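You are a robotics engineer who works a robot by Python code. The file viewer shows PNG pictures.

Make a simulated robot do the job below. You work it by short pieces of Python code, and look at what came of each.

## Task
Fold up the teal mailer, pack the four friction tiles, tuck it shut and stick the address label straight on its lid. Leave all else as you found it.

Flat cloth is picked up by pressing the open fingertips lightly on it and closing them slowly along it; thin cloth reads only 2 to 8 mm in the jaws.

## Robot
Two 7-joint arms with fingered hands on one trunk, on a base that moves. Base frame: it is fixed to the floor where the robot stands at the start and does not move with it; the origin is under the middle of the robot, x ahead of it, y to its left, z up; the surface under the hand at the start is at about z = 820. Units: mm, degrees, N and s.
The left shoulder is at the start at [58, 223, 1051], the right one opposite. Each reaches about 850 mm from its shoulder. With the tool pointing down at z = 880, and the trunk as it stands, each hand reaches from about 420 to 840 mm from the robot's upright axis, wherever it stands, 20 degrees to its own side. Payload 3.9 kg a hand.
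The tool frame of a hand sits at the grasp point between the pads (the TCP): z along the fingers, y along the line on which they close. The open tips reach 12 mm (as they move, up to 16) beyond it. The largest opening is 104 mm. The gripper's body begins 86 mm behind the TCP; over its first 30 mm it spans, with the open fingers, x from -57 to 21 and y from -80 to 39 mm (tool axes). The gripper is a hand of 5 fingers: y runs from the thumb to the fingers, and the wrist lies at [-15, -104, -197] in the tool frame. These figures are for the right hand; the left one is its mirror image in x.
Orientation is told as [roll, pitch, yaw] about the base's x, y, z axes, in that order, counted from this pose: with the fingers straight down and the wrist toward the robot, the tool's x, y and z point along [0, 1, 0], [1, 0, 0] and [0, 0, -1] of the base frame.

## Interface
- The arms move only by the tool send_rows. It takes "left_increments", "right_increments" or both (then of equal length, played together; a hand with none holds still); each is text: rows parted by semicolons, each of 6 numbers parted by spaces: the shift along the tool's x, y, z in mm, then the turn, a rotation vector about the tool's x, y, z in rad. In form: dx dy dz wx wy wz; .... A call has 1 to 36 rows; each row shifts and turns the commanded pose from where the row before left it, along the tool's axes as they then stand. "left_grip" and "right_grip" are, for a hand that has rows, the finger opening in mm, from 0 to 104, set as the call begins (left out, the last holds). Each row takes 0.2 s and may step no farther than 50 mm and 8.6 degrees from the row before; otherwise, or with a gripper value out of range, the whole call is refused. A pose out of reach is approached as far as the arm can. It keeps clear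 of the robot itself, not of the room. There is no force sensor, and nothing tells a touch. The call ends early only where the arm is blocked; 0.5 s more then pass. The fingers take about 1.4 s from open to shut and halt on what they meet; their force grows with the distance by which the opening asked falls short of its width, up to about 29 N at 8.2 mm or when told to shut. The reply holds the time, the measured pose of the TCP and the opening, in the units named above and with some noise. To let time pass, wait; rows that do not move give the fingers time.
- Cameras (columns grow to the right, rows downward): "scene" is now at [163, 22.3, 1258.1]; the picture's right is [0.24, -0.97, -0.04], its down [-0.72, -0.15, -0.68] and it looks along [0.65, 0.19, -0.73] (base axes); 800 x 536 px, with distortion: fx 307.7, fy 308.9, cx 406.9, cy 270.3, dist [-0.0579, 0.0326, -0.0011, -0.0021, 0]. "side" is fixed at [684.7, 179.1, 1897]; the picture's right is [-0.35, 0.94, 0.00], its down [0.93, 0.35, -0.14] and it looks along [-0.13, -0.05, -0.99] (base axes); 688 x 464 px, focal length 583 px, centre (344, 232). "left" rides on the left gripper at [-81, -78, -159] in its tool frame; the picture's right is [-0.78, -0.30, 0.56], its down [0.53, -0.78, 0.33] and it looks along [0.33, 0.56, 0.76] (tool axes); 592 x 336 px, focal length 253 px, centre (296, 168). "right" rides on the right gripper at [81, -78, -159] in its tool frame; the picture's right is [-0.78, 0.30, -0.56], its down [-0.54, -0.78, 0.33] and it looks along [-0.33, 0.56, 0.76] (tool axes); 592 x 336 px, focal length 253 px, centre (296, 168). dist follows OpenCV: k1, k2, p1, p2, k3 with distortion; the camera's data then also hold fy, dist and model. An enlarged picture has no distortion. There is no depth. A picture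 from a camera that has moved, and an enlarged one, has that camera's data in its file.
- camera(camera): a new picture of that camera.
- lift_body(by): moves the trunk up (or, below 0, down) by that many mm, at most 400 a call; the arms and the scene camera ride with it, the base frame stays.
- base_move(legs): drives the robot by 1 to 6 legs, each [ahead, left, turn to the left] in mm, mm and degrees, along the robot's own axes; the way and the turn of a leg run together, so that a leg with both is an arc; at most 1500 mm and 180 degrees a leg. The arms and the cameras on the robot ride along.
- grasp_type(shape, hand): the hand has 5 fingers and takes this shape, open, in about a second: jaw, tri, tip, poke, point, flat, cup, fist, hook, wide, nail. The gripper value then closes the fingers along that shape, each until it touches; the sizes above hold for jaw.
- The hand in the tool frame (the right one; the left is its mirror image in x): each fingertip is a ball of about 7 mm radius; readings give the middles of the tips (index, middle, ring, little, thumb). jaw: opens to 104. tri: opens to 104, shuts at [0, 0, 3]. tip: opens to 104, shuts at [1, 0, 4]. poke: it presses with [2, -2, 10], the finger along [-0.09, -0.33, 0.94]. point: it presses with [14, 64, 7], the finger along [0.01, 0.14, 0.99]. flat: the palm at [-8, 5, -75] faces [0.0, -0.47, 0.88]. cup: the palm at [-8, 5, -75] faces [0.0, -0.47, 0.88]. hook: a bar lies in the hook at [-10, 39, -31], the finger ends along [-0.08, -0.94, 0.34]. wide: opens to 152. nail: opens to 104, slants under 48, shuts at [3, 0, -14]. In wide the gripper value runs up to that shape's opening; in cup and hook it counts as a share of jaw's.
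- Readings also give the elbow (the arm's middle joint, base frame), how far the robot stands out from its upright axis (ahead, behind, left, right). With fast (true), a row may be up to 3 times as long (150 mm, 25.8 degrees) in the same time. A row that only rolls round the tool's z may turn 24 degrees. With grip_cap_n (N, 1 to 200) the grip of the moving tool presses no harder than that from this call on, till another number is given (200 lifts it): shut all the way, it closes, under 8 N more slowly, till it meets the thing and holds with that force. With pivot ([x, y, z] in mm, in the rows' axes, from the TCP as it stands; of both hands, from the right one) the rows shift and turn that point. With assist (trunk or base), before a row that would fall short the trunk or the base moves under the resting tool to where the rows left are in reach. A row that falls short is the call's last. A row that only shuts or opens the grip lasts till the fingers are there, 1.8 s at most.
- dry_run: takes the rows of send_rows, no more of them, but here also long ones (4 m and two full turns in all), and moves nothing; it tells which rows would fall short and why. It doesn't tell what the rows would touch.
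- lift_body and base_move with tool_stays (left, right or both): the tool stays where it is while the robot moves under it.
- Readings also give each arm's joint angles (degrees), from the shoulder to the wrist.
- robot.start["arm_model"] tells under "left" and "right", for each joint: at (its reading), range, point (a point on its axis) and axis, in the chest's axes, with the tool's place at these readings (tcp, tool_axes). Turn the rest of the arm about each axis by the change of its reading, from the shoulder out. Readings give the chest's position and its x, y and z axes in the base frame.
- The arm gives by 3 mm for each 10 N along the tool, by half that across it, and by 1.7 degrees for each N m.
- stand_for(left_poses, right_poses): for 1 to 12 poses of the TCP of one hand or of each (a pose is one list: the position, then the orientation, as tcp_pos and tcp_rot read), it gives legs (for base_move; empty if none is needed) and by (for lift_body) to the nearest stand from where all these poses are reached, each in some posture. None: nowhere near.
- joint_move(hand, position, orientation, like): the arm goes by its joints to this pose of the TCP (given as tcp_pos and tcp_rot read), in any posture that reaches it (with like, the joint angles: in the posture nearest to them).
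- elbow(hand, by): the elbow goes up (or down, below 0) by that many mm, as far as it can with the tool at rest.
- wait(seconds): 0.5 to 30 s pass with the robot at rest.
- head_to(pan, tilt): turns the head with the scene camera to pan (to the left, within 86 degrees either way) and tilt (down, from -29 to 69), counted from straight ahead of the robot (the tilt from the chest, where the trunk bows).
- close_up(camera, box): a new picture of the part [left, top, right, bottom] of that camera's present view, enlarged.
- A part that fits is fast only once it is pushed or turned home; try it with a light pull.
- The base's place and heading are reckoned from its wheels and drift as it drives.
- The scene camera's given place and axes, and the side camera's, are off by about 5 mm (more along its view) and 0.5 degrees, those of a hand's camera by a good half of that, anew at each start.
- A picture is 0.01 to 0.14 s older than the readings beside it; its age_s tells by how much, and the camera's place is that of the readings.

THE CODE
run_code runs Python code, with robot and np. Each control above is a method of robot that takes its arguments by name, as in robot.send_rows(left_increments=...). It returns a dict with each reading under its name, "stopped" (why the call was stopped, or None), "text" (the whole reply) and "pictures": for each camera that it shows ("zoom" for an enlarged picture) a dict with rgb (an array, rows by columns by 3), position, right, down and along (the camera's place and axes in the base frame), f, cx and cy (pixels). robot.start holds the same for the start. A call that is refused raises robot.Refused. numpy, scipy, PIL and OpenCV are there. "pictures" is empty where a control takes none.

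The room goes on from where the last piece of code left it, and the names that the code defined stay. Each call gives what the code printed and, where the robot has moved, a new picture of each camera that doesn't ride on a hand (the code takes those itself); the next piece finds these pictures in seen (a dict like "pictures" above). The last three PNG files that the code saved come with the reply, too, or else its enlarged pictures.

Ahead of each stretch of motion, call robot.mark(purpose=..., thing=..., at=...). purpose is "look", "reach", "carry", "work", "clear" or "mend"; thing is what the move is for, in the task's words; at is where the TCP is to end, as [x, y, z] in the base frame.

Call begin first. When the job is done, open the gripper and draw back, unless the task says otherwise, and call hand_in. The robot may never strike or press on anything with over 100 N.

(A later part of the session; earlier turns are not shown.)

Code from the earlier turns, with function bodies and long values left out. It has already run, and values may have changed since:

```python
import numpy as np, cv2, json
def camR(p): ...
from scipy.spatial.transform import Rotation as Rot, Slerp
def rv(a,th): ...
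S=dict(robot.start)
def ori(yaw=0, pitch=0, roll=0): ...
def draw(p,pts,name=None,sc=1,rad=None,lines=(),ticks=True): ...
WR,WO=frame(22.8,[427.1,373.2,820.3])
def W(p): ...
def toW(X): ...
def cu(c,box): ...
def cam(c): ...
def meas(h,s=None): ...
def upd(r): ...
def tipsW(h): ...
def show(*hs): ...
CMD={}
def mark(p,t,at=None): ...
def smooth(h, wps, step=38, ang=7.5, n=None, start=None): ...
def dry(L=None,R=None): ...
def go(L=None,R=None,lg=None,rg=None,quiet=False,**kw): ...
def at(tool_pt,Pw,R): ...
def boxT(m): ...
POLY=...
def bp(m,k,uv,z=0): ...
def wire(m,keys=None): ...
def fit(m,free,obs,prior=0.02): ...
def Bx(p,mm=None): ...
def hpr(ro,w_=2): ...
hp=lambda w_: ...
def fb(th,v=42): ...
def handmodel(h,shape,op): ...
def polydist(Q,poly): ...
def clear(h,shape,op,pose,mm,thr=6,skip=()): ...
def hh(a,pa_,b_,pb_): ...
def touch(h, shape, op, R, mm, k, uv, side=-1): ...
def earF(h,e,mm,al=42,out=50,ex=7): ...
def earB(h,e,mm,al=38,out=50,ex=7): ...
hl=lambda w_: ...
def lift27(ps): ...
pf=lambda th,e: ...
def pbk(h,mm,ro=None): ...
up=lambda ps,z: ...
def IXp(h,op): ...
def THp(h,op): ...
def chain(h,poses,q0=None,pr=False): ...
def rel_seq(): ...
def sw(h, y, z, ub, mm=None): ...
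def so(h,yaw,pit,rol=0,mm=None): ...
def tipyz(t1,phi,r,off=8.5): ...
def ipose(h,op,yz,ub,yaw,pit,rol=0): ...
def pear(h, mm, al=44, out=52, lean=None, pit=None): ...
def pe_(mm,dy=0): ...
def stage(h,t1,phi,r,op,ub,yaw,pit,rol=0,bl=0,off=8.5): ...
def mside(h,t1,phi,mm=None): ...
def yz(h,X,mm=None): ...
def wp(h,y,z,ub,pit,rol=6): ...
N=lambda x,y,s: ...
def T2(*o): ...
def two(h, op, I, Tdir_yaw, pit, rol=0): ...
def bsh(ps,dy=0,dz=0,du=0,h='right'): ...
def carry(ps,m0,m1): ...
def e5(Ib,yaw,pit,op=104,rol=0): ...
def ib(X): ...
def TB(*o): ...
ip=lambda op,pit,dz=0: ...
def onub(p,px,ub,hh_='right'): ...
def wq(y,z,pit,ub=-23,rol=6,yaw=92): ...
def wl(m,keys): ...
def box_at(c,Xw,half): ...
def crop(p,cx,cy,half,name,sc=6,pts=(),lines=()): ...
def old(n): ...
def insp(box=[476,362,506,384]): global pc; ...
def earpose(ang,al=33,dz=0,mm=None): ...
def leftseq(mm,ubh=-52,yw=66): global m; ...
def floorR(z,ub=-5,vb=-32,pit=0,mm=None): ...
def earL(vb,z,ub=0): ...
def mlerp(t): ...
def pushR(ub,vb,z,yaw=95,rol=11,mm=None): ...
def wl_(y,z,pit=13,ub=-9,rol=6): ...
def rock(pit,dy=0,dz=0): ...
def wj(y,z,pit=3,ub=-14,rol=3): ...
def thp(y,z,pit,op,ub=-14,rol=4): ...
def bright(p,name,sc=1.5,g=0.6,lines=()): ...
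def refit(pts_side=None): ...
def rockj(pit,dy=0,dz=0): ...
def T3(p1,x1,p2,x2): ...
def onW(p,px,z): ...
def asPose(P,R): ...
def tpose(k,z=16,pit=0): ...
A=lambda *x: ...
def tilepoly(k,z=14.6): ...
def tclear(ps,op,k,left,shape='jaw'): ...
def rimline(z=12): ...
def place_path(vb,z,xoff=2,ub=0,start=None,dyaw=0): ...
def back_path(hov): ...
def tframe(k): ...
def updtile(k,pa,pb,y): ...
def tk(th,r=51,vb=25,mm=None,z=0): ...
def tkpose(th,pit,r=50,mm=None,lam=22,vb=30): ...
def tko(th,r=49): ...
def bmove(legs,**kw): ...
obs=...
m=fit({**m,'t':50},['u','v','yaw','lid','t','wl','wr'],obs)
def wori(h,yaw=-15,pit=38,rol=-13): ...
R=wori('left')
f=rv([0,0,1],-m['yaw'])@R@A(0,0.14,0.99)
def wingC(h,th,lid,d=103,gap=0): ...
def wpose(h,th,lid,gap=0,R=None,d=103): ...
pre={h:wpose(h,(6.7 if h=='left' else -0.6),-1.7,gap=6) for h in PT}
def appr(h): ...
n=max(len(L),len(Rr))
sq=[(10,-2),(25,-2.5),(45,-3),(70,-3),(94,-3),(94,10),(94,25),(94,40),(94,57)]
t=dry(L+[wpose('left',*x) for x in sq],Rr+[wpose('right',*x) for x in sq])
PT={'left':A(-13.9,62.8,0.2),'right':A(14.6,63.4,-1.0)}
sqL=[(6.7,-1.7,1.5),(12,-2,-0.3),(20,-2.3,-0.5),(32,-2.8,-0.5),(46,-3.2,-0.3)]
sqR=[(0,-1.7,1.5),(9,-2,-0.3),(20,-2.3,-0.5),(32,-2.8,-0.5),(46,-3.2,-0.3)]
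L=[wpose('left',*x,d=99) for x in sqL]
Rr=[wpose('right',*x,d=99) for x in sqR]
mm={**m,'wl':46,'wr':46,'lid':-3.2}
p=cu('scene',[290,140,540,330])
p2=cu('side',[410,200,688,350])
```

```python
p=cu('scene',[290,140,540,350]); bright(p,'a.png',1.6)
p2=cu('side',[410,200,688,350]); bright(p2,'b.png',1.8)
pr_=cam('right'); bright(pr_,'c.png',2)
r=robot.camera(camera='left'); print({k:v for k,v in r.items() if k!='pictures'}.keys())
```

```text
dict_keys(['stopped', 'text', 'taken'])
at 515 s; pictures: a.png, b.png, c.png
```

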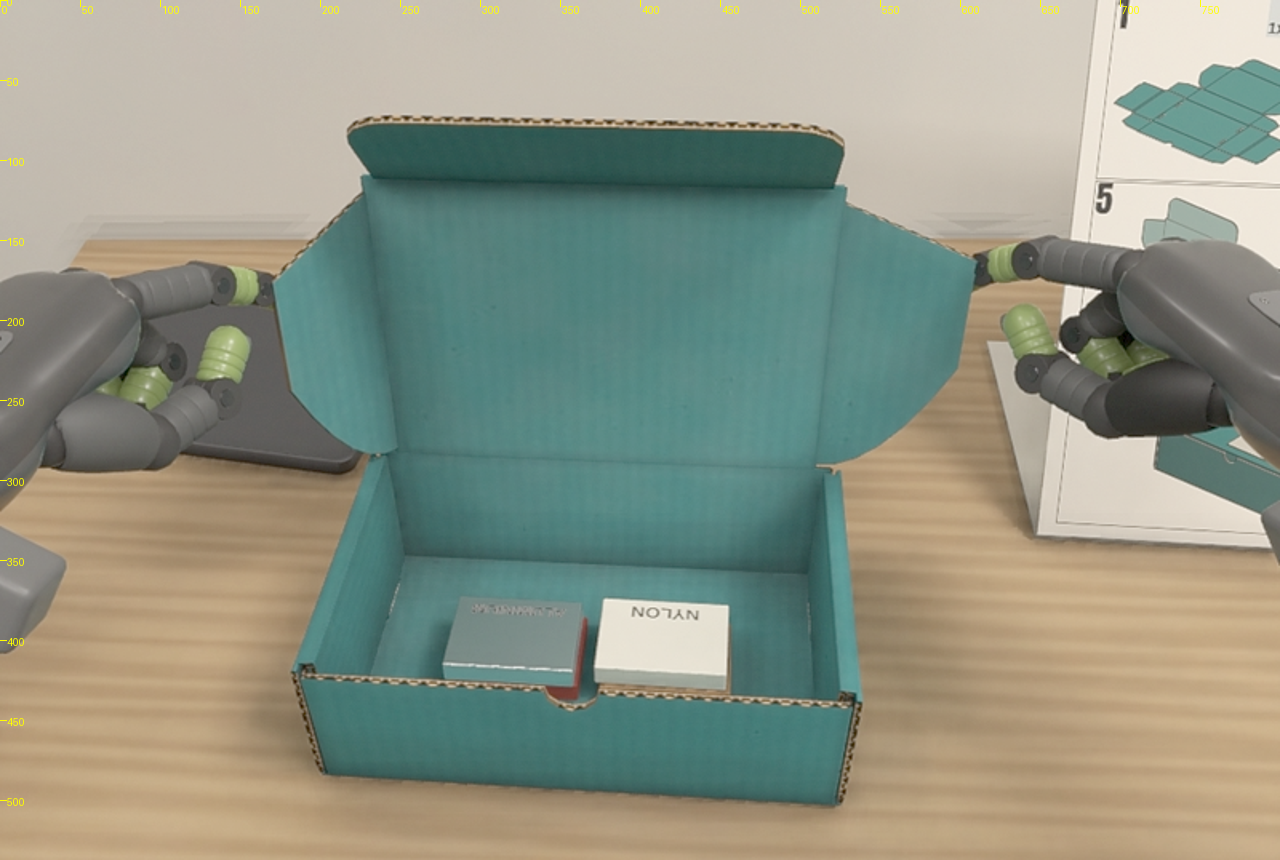

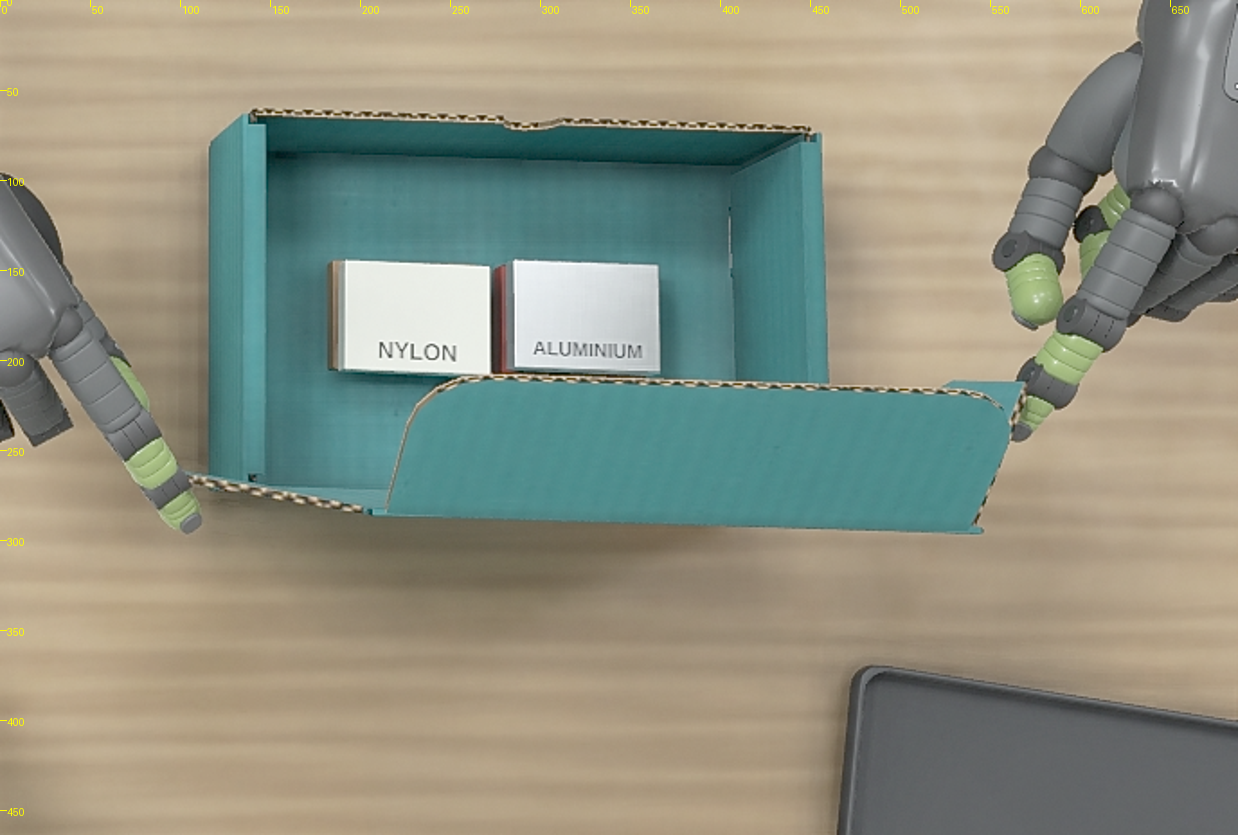

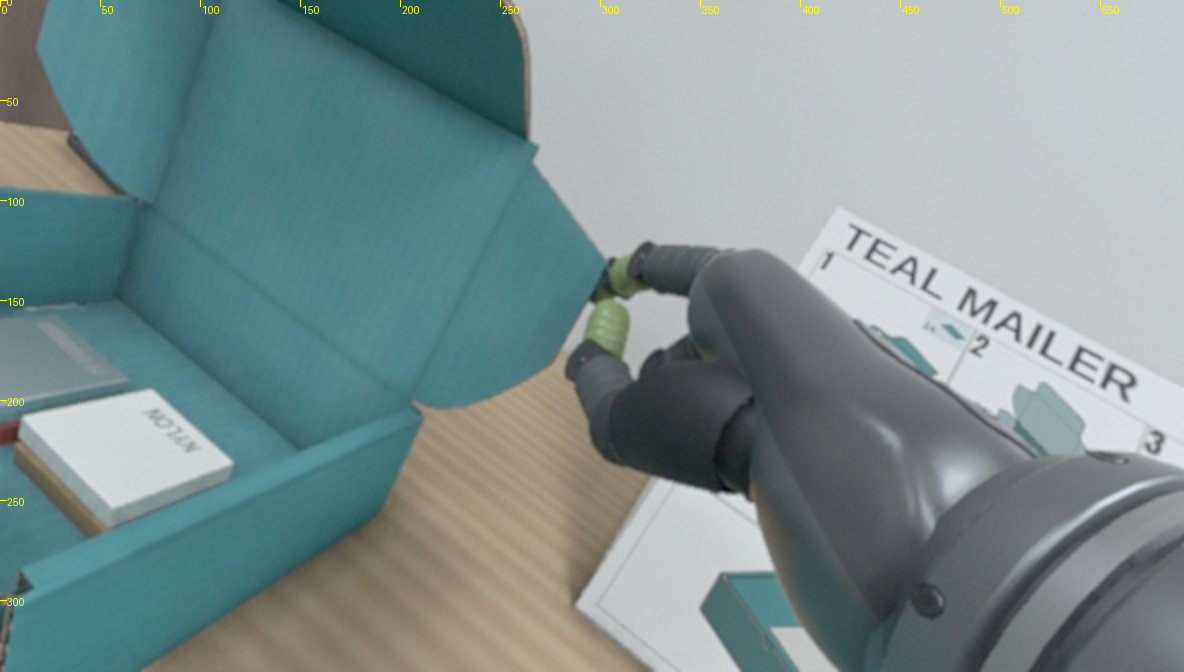

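```python
obs=[(p,'lid',(279,102),A(362,177)/1.6),(p,'lid',(279,-102),A(846,187)/1.6),(p,'wl',(252,160),A(274,283)/1.6),(p,'wl',(200,160),A(291,391)/1.6),(p,'wr',(252,-160),A(976,259)/1.6),(p,'wr',(200,-160),A(959,369)/1.6),(p,'lid',(140,-102),A(818,466)/1.6),(p,'f',(-139,-110),A(851,705)/1.6),(p,'f',(-139,110),A(303,675)/1.6),(p,'base',(-72,112.5),A(323,774)/1.6),(p,'base',(-72,-112.5),A(841,804)/1.6),
(p2,'f',(-139,110),A(810,130)/1.8),(p2,'f',(-139,-110),A(252,111)/1.8),(p2,'wl',(252,160),A(1024,382)/1.8),(p2,'wr',(252,-160),A(193,481)/1.8),(p2,'lid',(279,102),A(982,531)/1.8),(p2,'lid',(279,-102),A(369,512)/1.8),(p2,'t',(340,79),A(950,391)/1.8)]
m=fit({**m,'wl':55,'wr':8,'yaw':-4},['u','v','yaw','lid','t','wl','wr'],obs)
pl=cam('left')
for h,q in (('left',pl),('right',pr_)):
    Rc=WR.T@camR(q).T; P,R=CMD[h]; s=1 if h=='left' else -1
    pos=toW(q['position']); print(h,'cam pos',pos,'expected',P+R@A(-81*s,-78,-159)); print('   tip cmd',ib(P+R@PT[h]))
print(ib(bp(m,'wl',(239,160))),ib(bp(m,'wr',(239,-160))))
```

```text
{'u': 67.2, 'v': 57.8, 'yaw': -3.8, 'lid': -3.5, 't': 52.3, 'wl': 59.6, 'wr': 8.3} res [0.48 1.73 1.07 1.61 2.2  2.28 3.35 0.87 1.01 0.36 2.07 1.66 2.83 1.18 5.16 2.51 2.4  3.34]
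left cam pos [-97.15 204.77 219.41] expected [-94.95 202.7  217.85]
   tip cmd [ 46.4 134.2 170.4]
right cam pos [ -73.84 -147.29  220.23] expected [ -73.23 -145.16  216.43]
   tip cmd [  83.7 -157.1  170.4]
[ 32.9 131.3 172. ] [  74.4 -159.4  168.3]
at 515 s; pictures: none, as the robot has not moved
```

```python
def Eg(h,th,lid=None,mm=None,d=99,e=58,o=0):
    mm=mm or m; s=1 if h=='left' else -1; k='wl' if s>0 else 'wr'
    return bp({**mm,k:th,'lid':mm['lid'] if lid is None else lid},k,(140+d,s*(102+e)),-o)
P,R=CMD['right']; E0=Eg('right',m['wr'])
Rr=[(P+Eg('right',th)-E0+Bx([0,dv,0])-Bx([0,0,0]),R) for th,dv in [(12,0.7),(18,1.0),(25,1.0),(32,1.0),(38,0.7)]]
go(None,Rr); upd(robot.wait(seconds=0.5)); show()
p=cu('scene',[290,140,540,350]); bright(p,'a.png',1.6,lines=wire({**m,'wr':38},['wl','wr','lid','f']))
p2=cu('side',[410,200,688,350]); bright(p2,'b.png',1.8,lines=wire({**m,'wr':38},['wl','wr','lid','f']))
```

```text
right P[  74.47 -119.6   129.6 ] ypr[18.1 37.9 13.2] open 96.1 q[ 93  64 -85 117  29 -28  72] err[ 0.98 -1.01 -0.84] [ 0.12  0.14 -0.28]
    tips I [115.95 -92.83 170.5 ] M [  44.14 -153.39  167.74] R [  46.12 -169.2   167.24] L [  50.26 -181.49  168.55] T [  76.21 -107.65  171.88]
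left P[ 77.71 213.25 130.1 ] ypr[-11.   38.  -13.1] open 0.0 q[ 125   59 -124  119    6  -32  110] err[-0.63  1.76  0.67] [-0.08  0.02  0.44]
    tips I [121.72 190.26 171.2 ] M [ 43.85 242.69 168.95] R [ 44.5  258.67 168.13] L [ 45.43 271.97 169.08] T [ 81.12 201.14 172.89]
right P[  74.44 -119.16  129.3 ] ypr[18.1 37.9 13.2] open 96.1 q[ 93  64 -85 117  28 -28  72] err[ 0.95 -0.56 -1.14] [ 0.12  0.14 -0.28]
    tips I [115.64 -91.4  170.8 ] M [  44.11 -152.94  167.44] R [  46.09 -168.76  166.94] L [  50.23 -181.04  168.25] T [  76.18 -107.21  171.58]
at 517 s; pictures: scene, side, a.png, b.png
```

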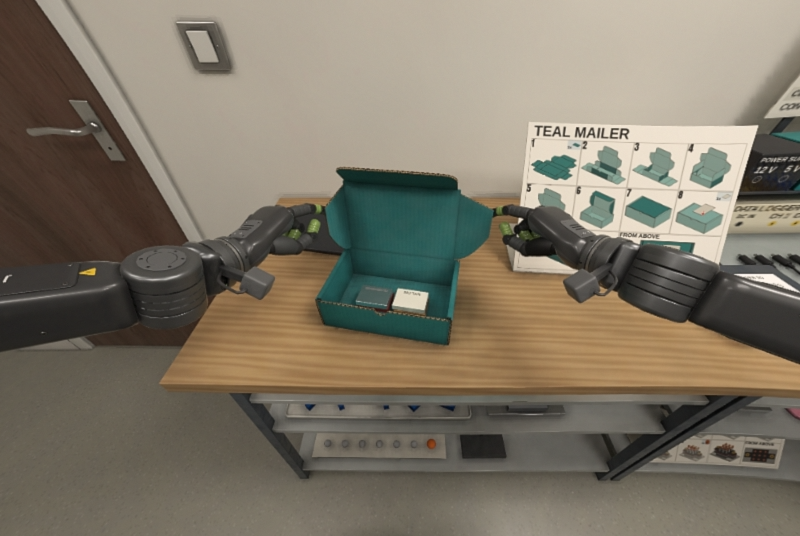

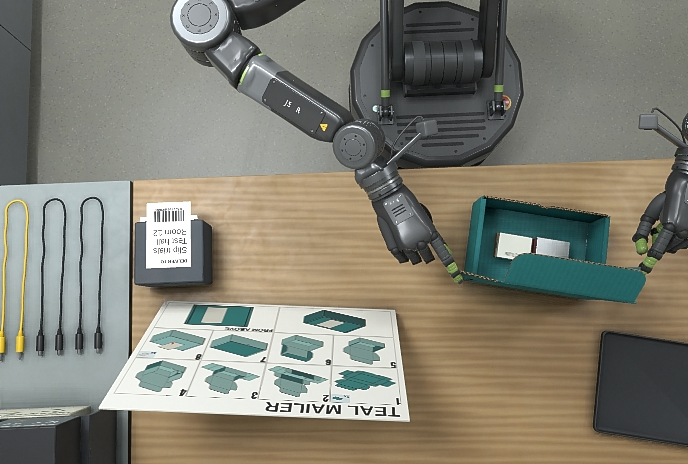

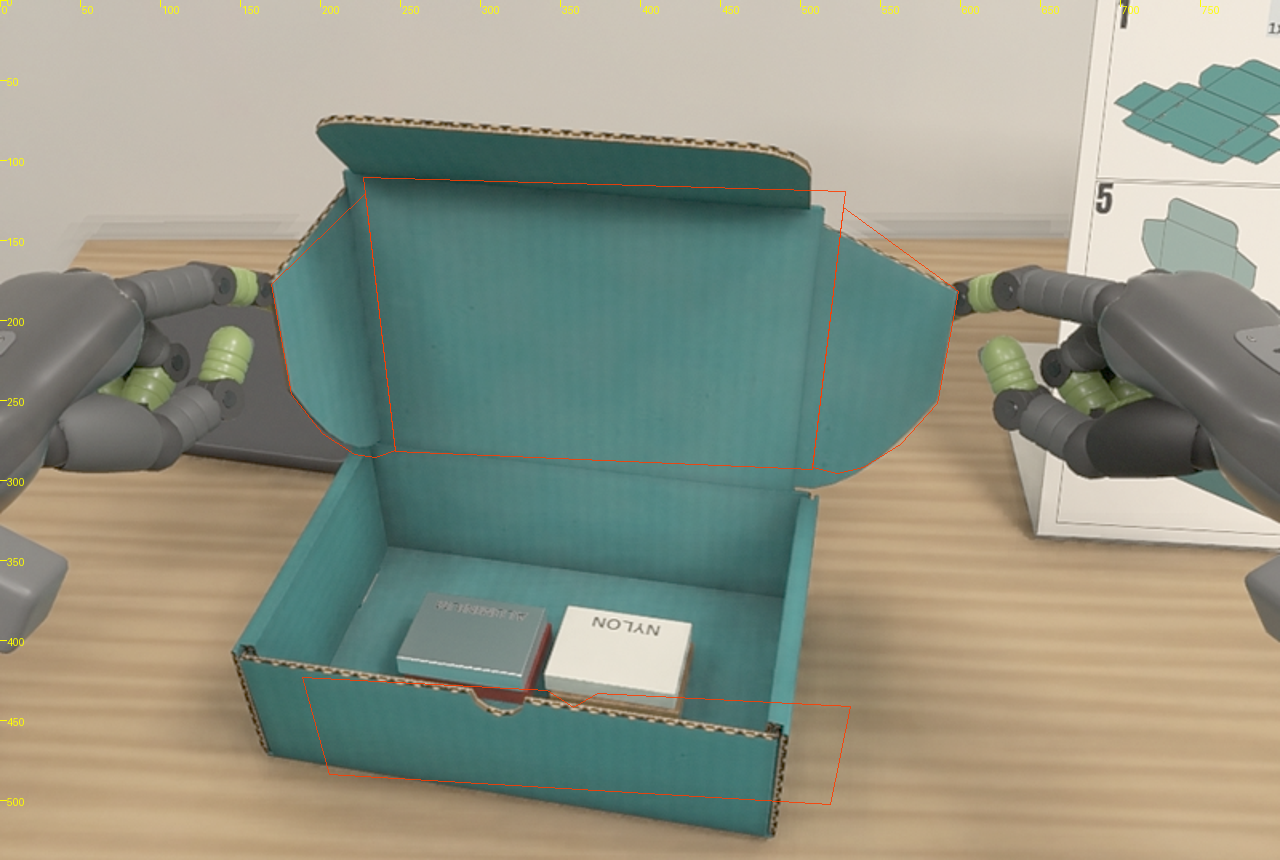

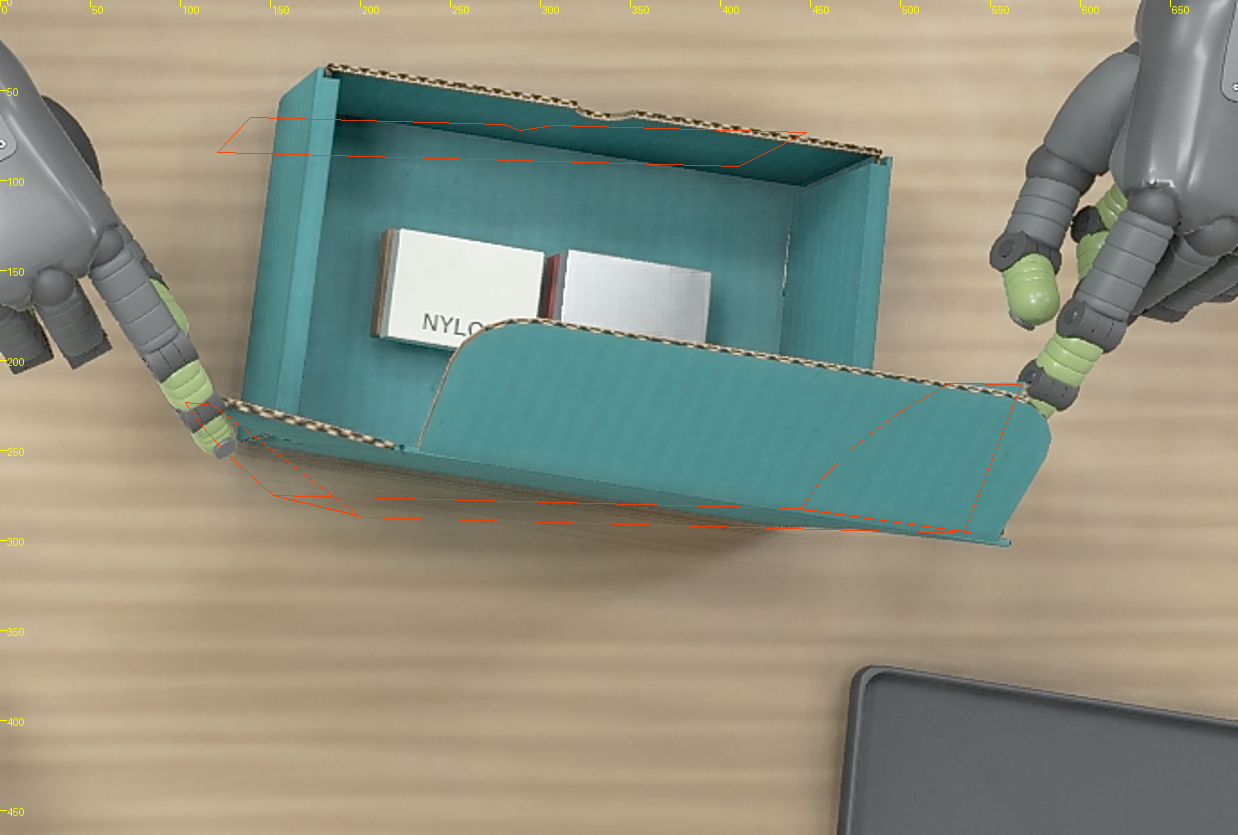

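```python
obs=[(p,'lid',(279,102),A(344,171)/1.6),(p,'lid',(279,-102),A(824,208)/1.6),(p,'wl',(252,160),A(273,284)/1.6),(p,'wl',(200,160),A(291,391)/1.6),(p,'wr',(252,-160),A(957,293)/1.6),(p,'wr',(200,-160),A(938,403)/1.6),(p,'lid',(140,-102),A(796,488)/1.6),(p,'f',(-139,-110),A(779,735)/1.6),(p,'f',(-139,110),A(243,658)/1.6),(p,'base',(-72,112.5),A(268,754)/1.6),(p,'base',(-72,-112.5),A(773,837)/1.6),
(p2,'f',(-139,110),A(881,153)/1.8),(p2,'f',(-139,-110),A(328,67)/1.8),(p2,'wr',(252,-160),A(222,402)/1.8),(p2,'lid',(279,102),A(1010,543)/1.8),(p2,'lid',(279,-102),A(399,447)/1.8)]
m2=fit({**m,'wl':72,'wr':11,'yaw':-13},['u','v','yaw','lid','wl','wr'],obs)
m3=fit(m2,['u','v','w','yaw','pit','rol','lid','wl','wr'],obs)
for mm in (m2,m3):
  for h,k,s in (('left','wl',1),('right','wr',-1)):
    T=boxT(mm)[k]; q=(tipsW(h)[0]-T[:3,3])@T[:3,:3]; print(h,'d,e,o',(q*[1,s,-1]-[140,102,0]).round(1))
print([bp(m3,'base',c).round(1) for c in POLY['base']])
```

```text
{'u': 63.2, 'v': 77.8, 'yaw': -10.7, 'lid': -2.2, 'wl': 76.6, 'wr': 8.3} res [0.86 2.36 0.79 1.63 1.71 2.07 3.71 1.78 0.67 0.42 1.65 1.58 3.5  3.26 2.62 2.85]
{'u': 61.1, 'v': 76.6, 'w': 3.9, 'yaw': -11.1, 'pit': 0.3, 'rol': -0.6, 'lid': -2.1, 'wl': 77.3, 'wr': 8.3} res [0.37 0.56 0.55 1.08 1.06 0.58 1.84 0.69 1.25 0.5  0.87 0.7  0.29 2.43 1.71 0.65]
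left d,e,o [99.5 47.3  8.7]
right d,e,o [102.2  53.6  10.1]
left d,e,o [98.2 46.8  9.4]
right d,e,o [98.3 52.8 12.5]
[array([-31.2, -19.9,   5.5]), array([110.1, -47.7,   4.7]), array([153.4, 173.1,   2.3]), array([ 12.1, 200.9,   3.1])]
at 517 s; pictures: none, as the robot has not moved
```

```python
m=m2.copy(); m.update(u=61.5,v=76.8,yaw=-11.0,lid=-2.1,wl=77,wr=8.3)
def tipcmd(h): P,R=CMD[h]; return P+R@PT[h]
CL,CR=tipcmd('left'),tipcmd('right'); RL0,RR0=CMD['left'][1],CMD['right'][1]
rz=lambda a:rv([0,0,1],a)
EL0=Eg('left',77,e=47,o=8.4); ER0=Eg('right',8.3)
# right hand turns about its contact on the wing edge
cR=ER0+[0,0,3]; pR=RR0.T@(cR-CMD['right'][0])
L=[];Rr=[]
for thl,thr,dz,a in [(80,8.3,-3,-3),(85,11,-5,-6),(89,17,-5.5,-9),(92,24,-5.5,-11),(94,32,-5.5,-12),(95,40,-5.5,-12)]:
    L.append(at(PT['left'],CL+Eg('left',thl,e=47-0.1*(thl-77),o=8.4)-EL0+[0,0,dz*0.6],rz(a)@RL0))
    Rr.append(at(pR,cR+Eg('right',thr)-ER0+[0,0,dz],rz(a)@RR0))
t=dry(L,Rr); print(t[:40]); assert t.startswith('every')
go(L,Rr)
mm={**m,'wl':95,'wr':40}
p=cu('scene',[290,140,540,350]); p2=cu('side',[410,190,688,340]); p=cu('scene',[290,140,540,350])
bright(p,'a.png',1.6,lines=wire(mm,['wl','wr','lid','f'])); bright(p2,'b.png',1.8,lines=wire(mm,['wl','wr','lid','f']))
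```

```text
every row is in reach
left fingertips at
left P[ 80.41 207.56 125.4 ] ypr[-22.8  38.  -13.4] open 96.1 q[ 122   61 -122  112    2  -13  108] err[ 0.91  1.13 -0.85] [-0.29  0.12  0.45]
    tips I [118.52 177.42 166.03] M [ 53.47 243.54 164.15] R [ 57.42 259.02 163.27] L [ 61.1  271.85 164.16] T [ 81.3  195.16 168.23]
right P[ 45.5  -94.08 124.7 ] ypr[ 5.9 38.  13.1] open 96.1 q[ 87  59 -79 129  14 -56  86] err[ 2.48 -0.13 -2.11] [ 0.08  0.01 -0.54]
    tips I [ 91.98 -76.05 164.99] M [   8.61 -120.61  162.8 ] R [   7.19 -136.48  162.32] L [   8.62 -149.37  163.65] T [ 49.65 -82.72 166.97]
at 519 s; pictures: scene, side, a.png, b.png
```

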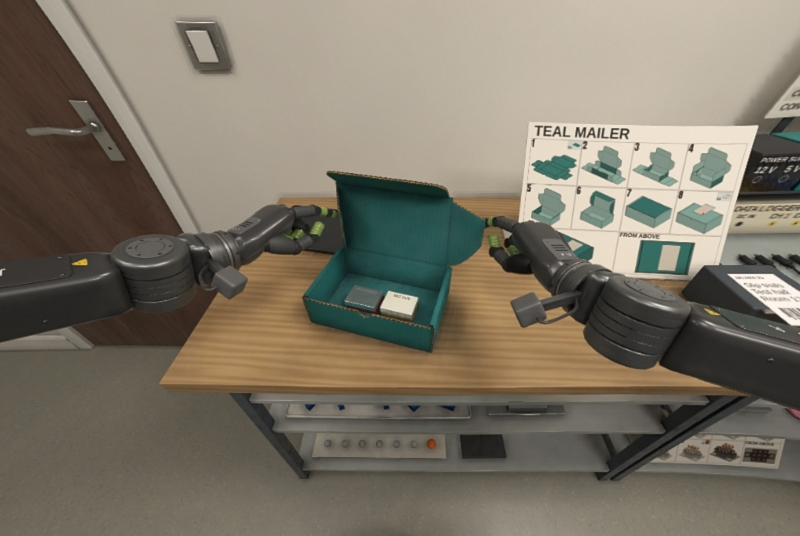

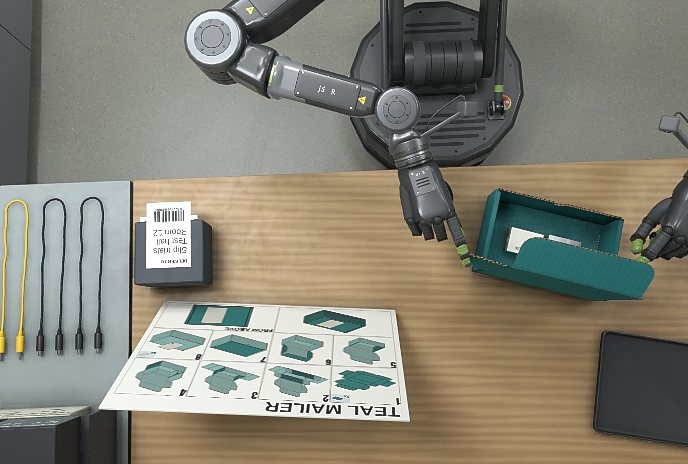

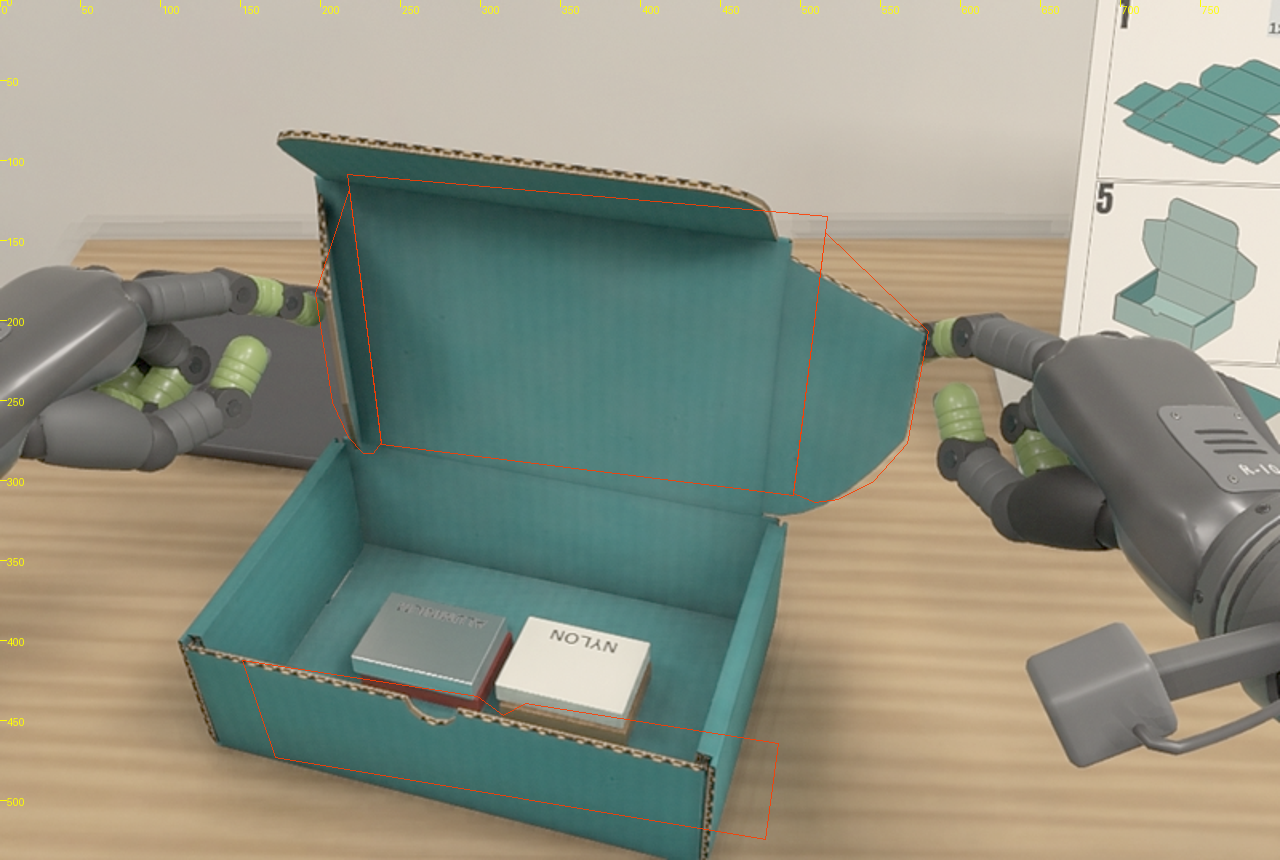

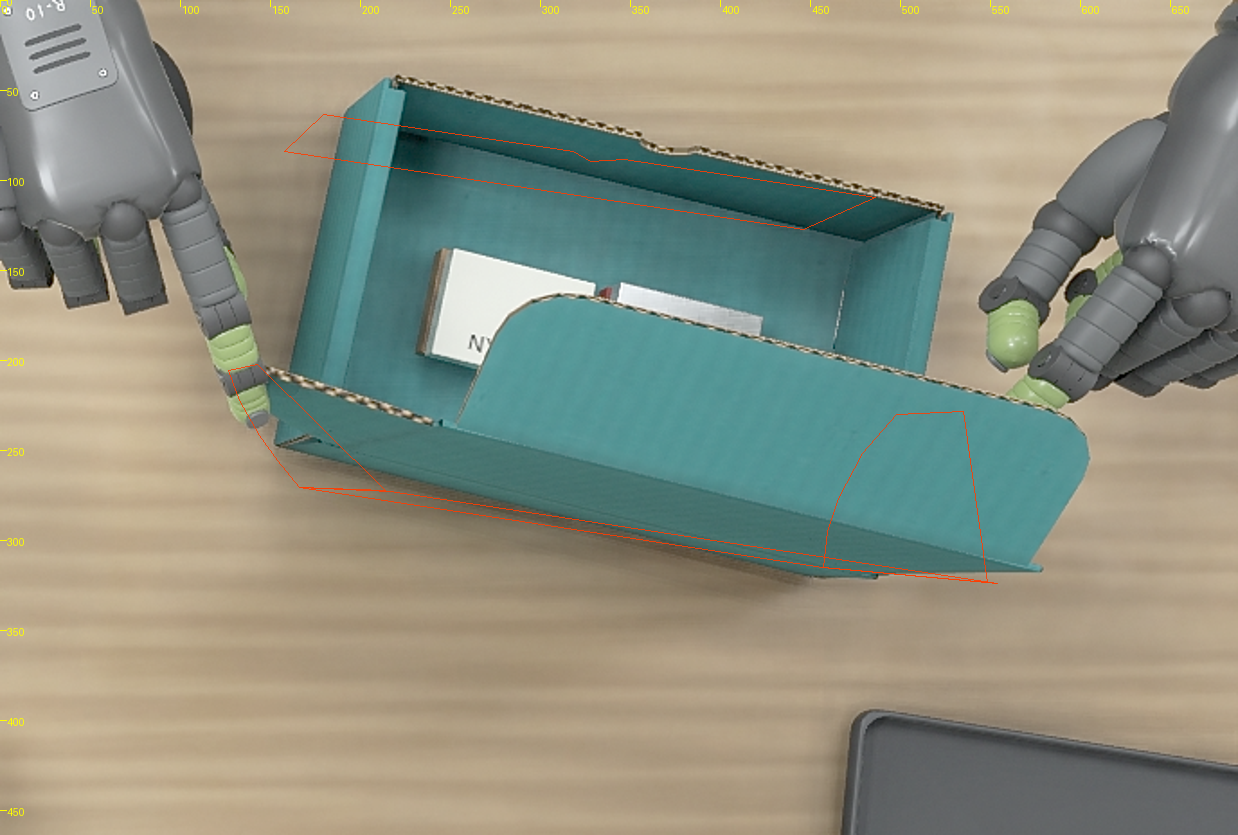

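```python
q=cu('scene',[430,252,466,278]); bright(q,'a.png',1.4)
q2=cu('side',[462,270,498,294]); bright(q2,'b.png',1.5)
q3=cam('right'); bright(q3,'c.png',2)
```

```text
at 519 s; pictures: a.png, b.png, c.png
```

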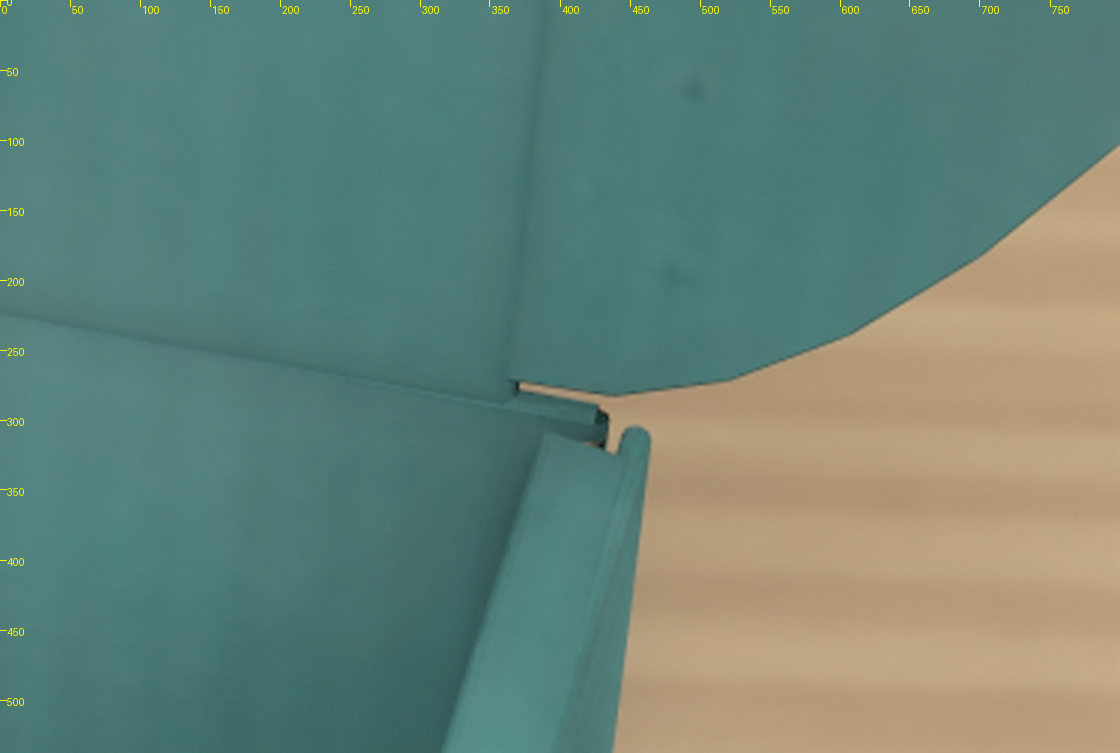

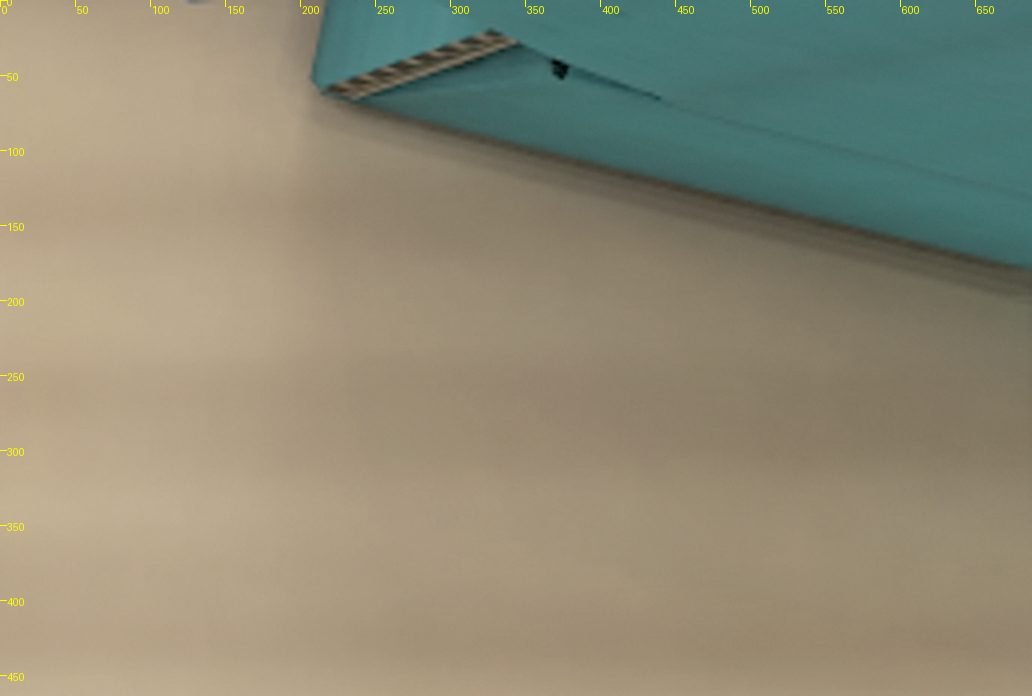

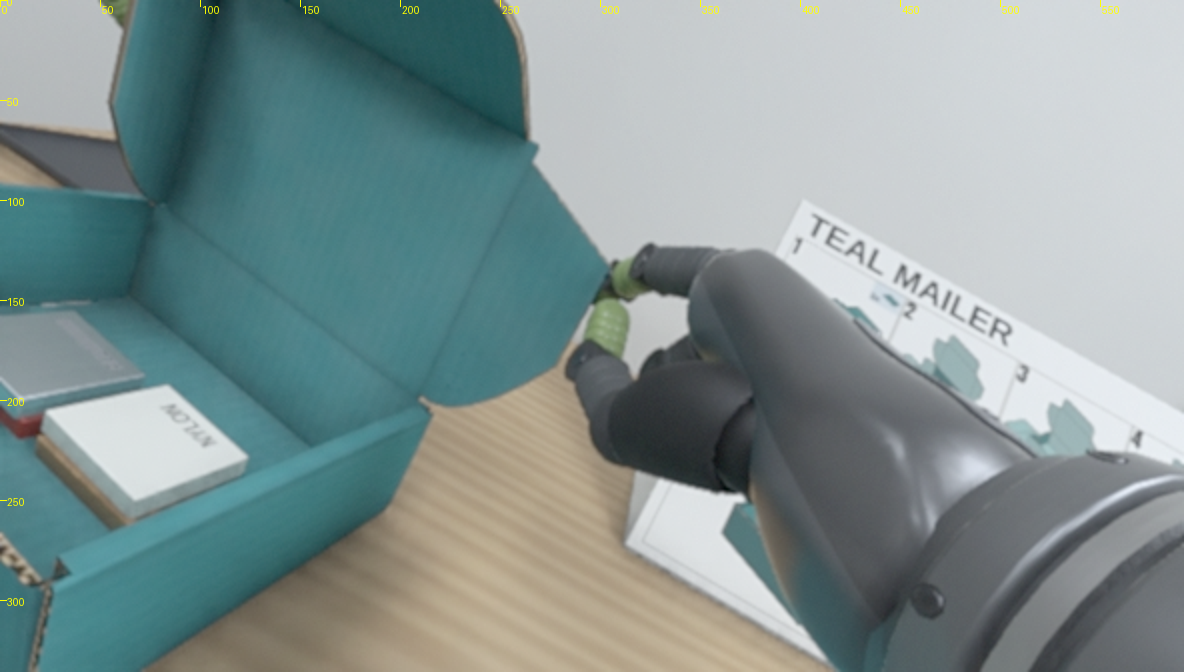

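```python
obs=[(p,'lid',(279,102),A(316,177)/1.6),(p,'lid',(279,-102),A(792,239)/1.6),(p,'wl',(252,160),A(329,297)/1.6),(p,'wl',(200,160),A(346,404)/1.6),(p,'wr',(252,-160),A(926,333)/1.6),(p,'wr',(200,-160),A(907,441)/1.6),(p,'lid',(140,-102),A(764,514)/1.6),(p,'f',(-139,-110),A(704,769)/1.6),(p,'f',(-139,110),A(190,648)/1.6),(p,'base',(-72,112.5),A(217,742)/1.6),
(p2,'f',(-139,110),A(943,211)/1.8),(p2,'f',(-139,-110),A(397,78)/1.8),(p2,'wr',(252,-160),A(266,371)/1.8),(p2,'lid',(279,102),A(1042,569)/1.8),(p2,'lid',(279,-102),A(437,423)/1.8),(p2,'base',(72,-112.5),A(274,444)/1.8)]
m2=fit({**m,'wl':110,'wr':9,'yaw':-17},['u','v','yaw','lid','wl','wr'],obs)
m3=fit(m2,['u','v','w','yaw','pit','rol','lid','wl','wr'],obs)
def wrel(mm):
  for h,k,s in (('left','wl',1),('right','wr',-1)):
    T=boxT(mm)[k]
    for i in (0,4):
        q=(tipsW(h)[i]-T[:3,3])@T[:3,:3]; print(h,'IT'[i>0],'d,e,o',(q*[1,s,-1]-[140,102,0]).round(1),end='; ')
  print()
wrel(m2); wrel(m3)
print([bp(m3,'base',c).round(1) for c in POLY['base']])
```

```text
{'u': 56.8, 'v': 97.7, 'yaw': -16.3, 'lid': 0.4, 'wl': 118.1, 'wr': 6.7} res [0.13 1.55 1.31 1.03 0.1  0.75 1.93 0.99 1.58 1.14 0.89 0.61 2.97 2.65 0.59 1.47]
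{'u': 56.2, 'v': 97.3, 'w': 2.5, 'yaw': -16.3, 'pit': 0.1, 'rol': -0.1, 'lid': 0.6, 'wl': 118.1, 'wr': 7.4} res [0.89 0.75 0.57 0.39 0.72 0.64 1.08 0.57 1.84 0.81 0.72 0.37 2.89 1.89 0.35 0.91]
left I d,e,o [96.3 38.3 11.2]; left T d,e,o [97.6 71.1 36.2]; right I d,e,o [96.2 53.7 13. ]; right T d,e,o [ 97.3  76.4 -23.4]; 
left I d,e,o [95.1 37.7 11.2]; left T d,e,o [96.6 70.5 36.2]; right I d,e,o [94.5 53.2 14.1]; right T d,e,o [ 95.7  76.4 -22. ]; 
[array([-44.5,   9.5,   2.8]), array([ 93.7, -30.9,   2.6]), array([156.9, 185.1,   2.2]), array([ 18.7, 225.5,   2.4])]
at 519 s; pictures: none, as the robot has not moved
```

```python
m=m2.copy(); m.update(u=56.5,v=97.5,lid=0.5,wr=7)
RL=CMD['left'][1]; RL2=rz(5)@RL; z0=tipcmd('left')[2]; print(ib(tipcmd('left')),ib(tipsW('left')[0]),ib(tipsW('left')[4]))
wps=[at(PT['left'],Bx([35,116,z0]),RL),at(PT['left'],Bx([44,132,z0]),rz(1)@RL),at(PT['left'],Bx([60,131,z0+1]),rz(4)@RL),at(PT['left'],Bx([61,118,z0+2]),RL2),at(PT['left'],Bx([60,108,z0+2]),RL2)]
L=smooth('left',wps,step=15)
for ps in L: print(ib(ps[0]+ps[1]@PT['left']),ib(ps[0]+ps[1]@A(-17.8,30.8,-26.9)),clear('left','point',0,ps,{**m,'wl':73},thr=8))
t=dry(L); print(t[:40]); assert t.startswith('every')
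mark('mend','lid wings of the teal mailer',L[-1][0]); go(L)
mm={**m,'wl':90}
p2=cu('side',[410,180,688,330]); p=cu('scene',[270,150,520,360])
bright(p,'a.png',1.6,lines=wire(mm,['wl','wr','lid','f'])); bright(p2,'b.png',1.8,lines=wire(mm,['wl','wr','lid','f']))
pl=cam('left'); bright(pl,'c.png',2,lines=wire(mm,['wl','lid']))
```

```text
[ 37.1  91.5 167.2] [ 37.1  94.1 166. ] [ -3.6 100.7 168.2]
[ 35.4  99.4 167.2] [ -6. 107. 169.] wl:I3(z-26)
[ 34.8 112.6 167.2] [ -6.6 120.1 169. ] wl:I-9(z-16)
[ 38.5 126.2 167.2] [ -3.  133.4 169. ] wl:I4
[ 50.  133.2 167.4] [  8.4 139.2 169.2] 
[ 60.5 128.7 168.5] [ 18.7 133.1 170.3] wl:T5(z-27)
[ 60.9 115.3 169.2] [ 19.  119.2 171. ] wl:T-9(z-27)
[ 60.  108.  169.2] [ 18.1 111.9 171. ] wl:I-8(z-26)
every row is in reach
left fingertips at
left P[103.7  213.93 128.5 ] ypr[-18.1  38.1 -13.2] open 96.1 q[ 122   57 -123  110    2  -18  111] err[0.21 1.59 0.25] [-0.18 -0.05  0.28]
    tips I [145.67 187.92 169.59] M [ 73.73 247.44 167.25] R [ 76.37 263.2  166.41] L [ 78.95 276.29 167.33] T [106.1  202.44 170.31]
at 521 s; pictures: scene, side, a.png, b.png, c.png
```

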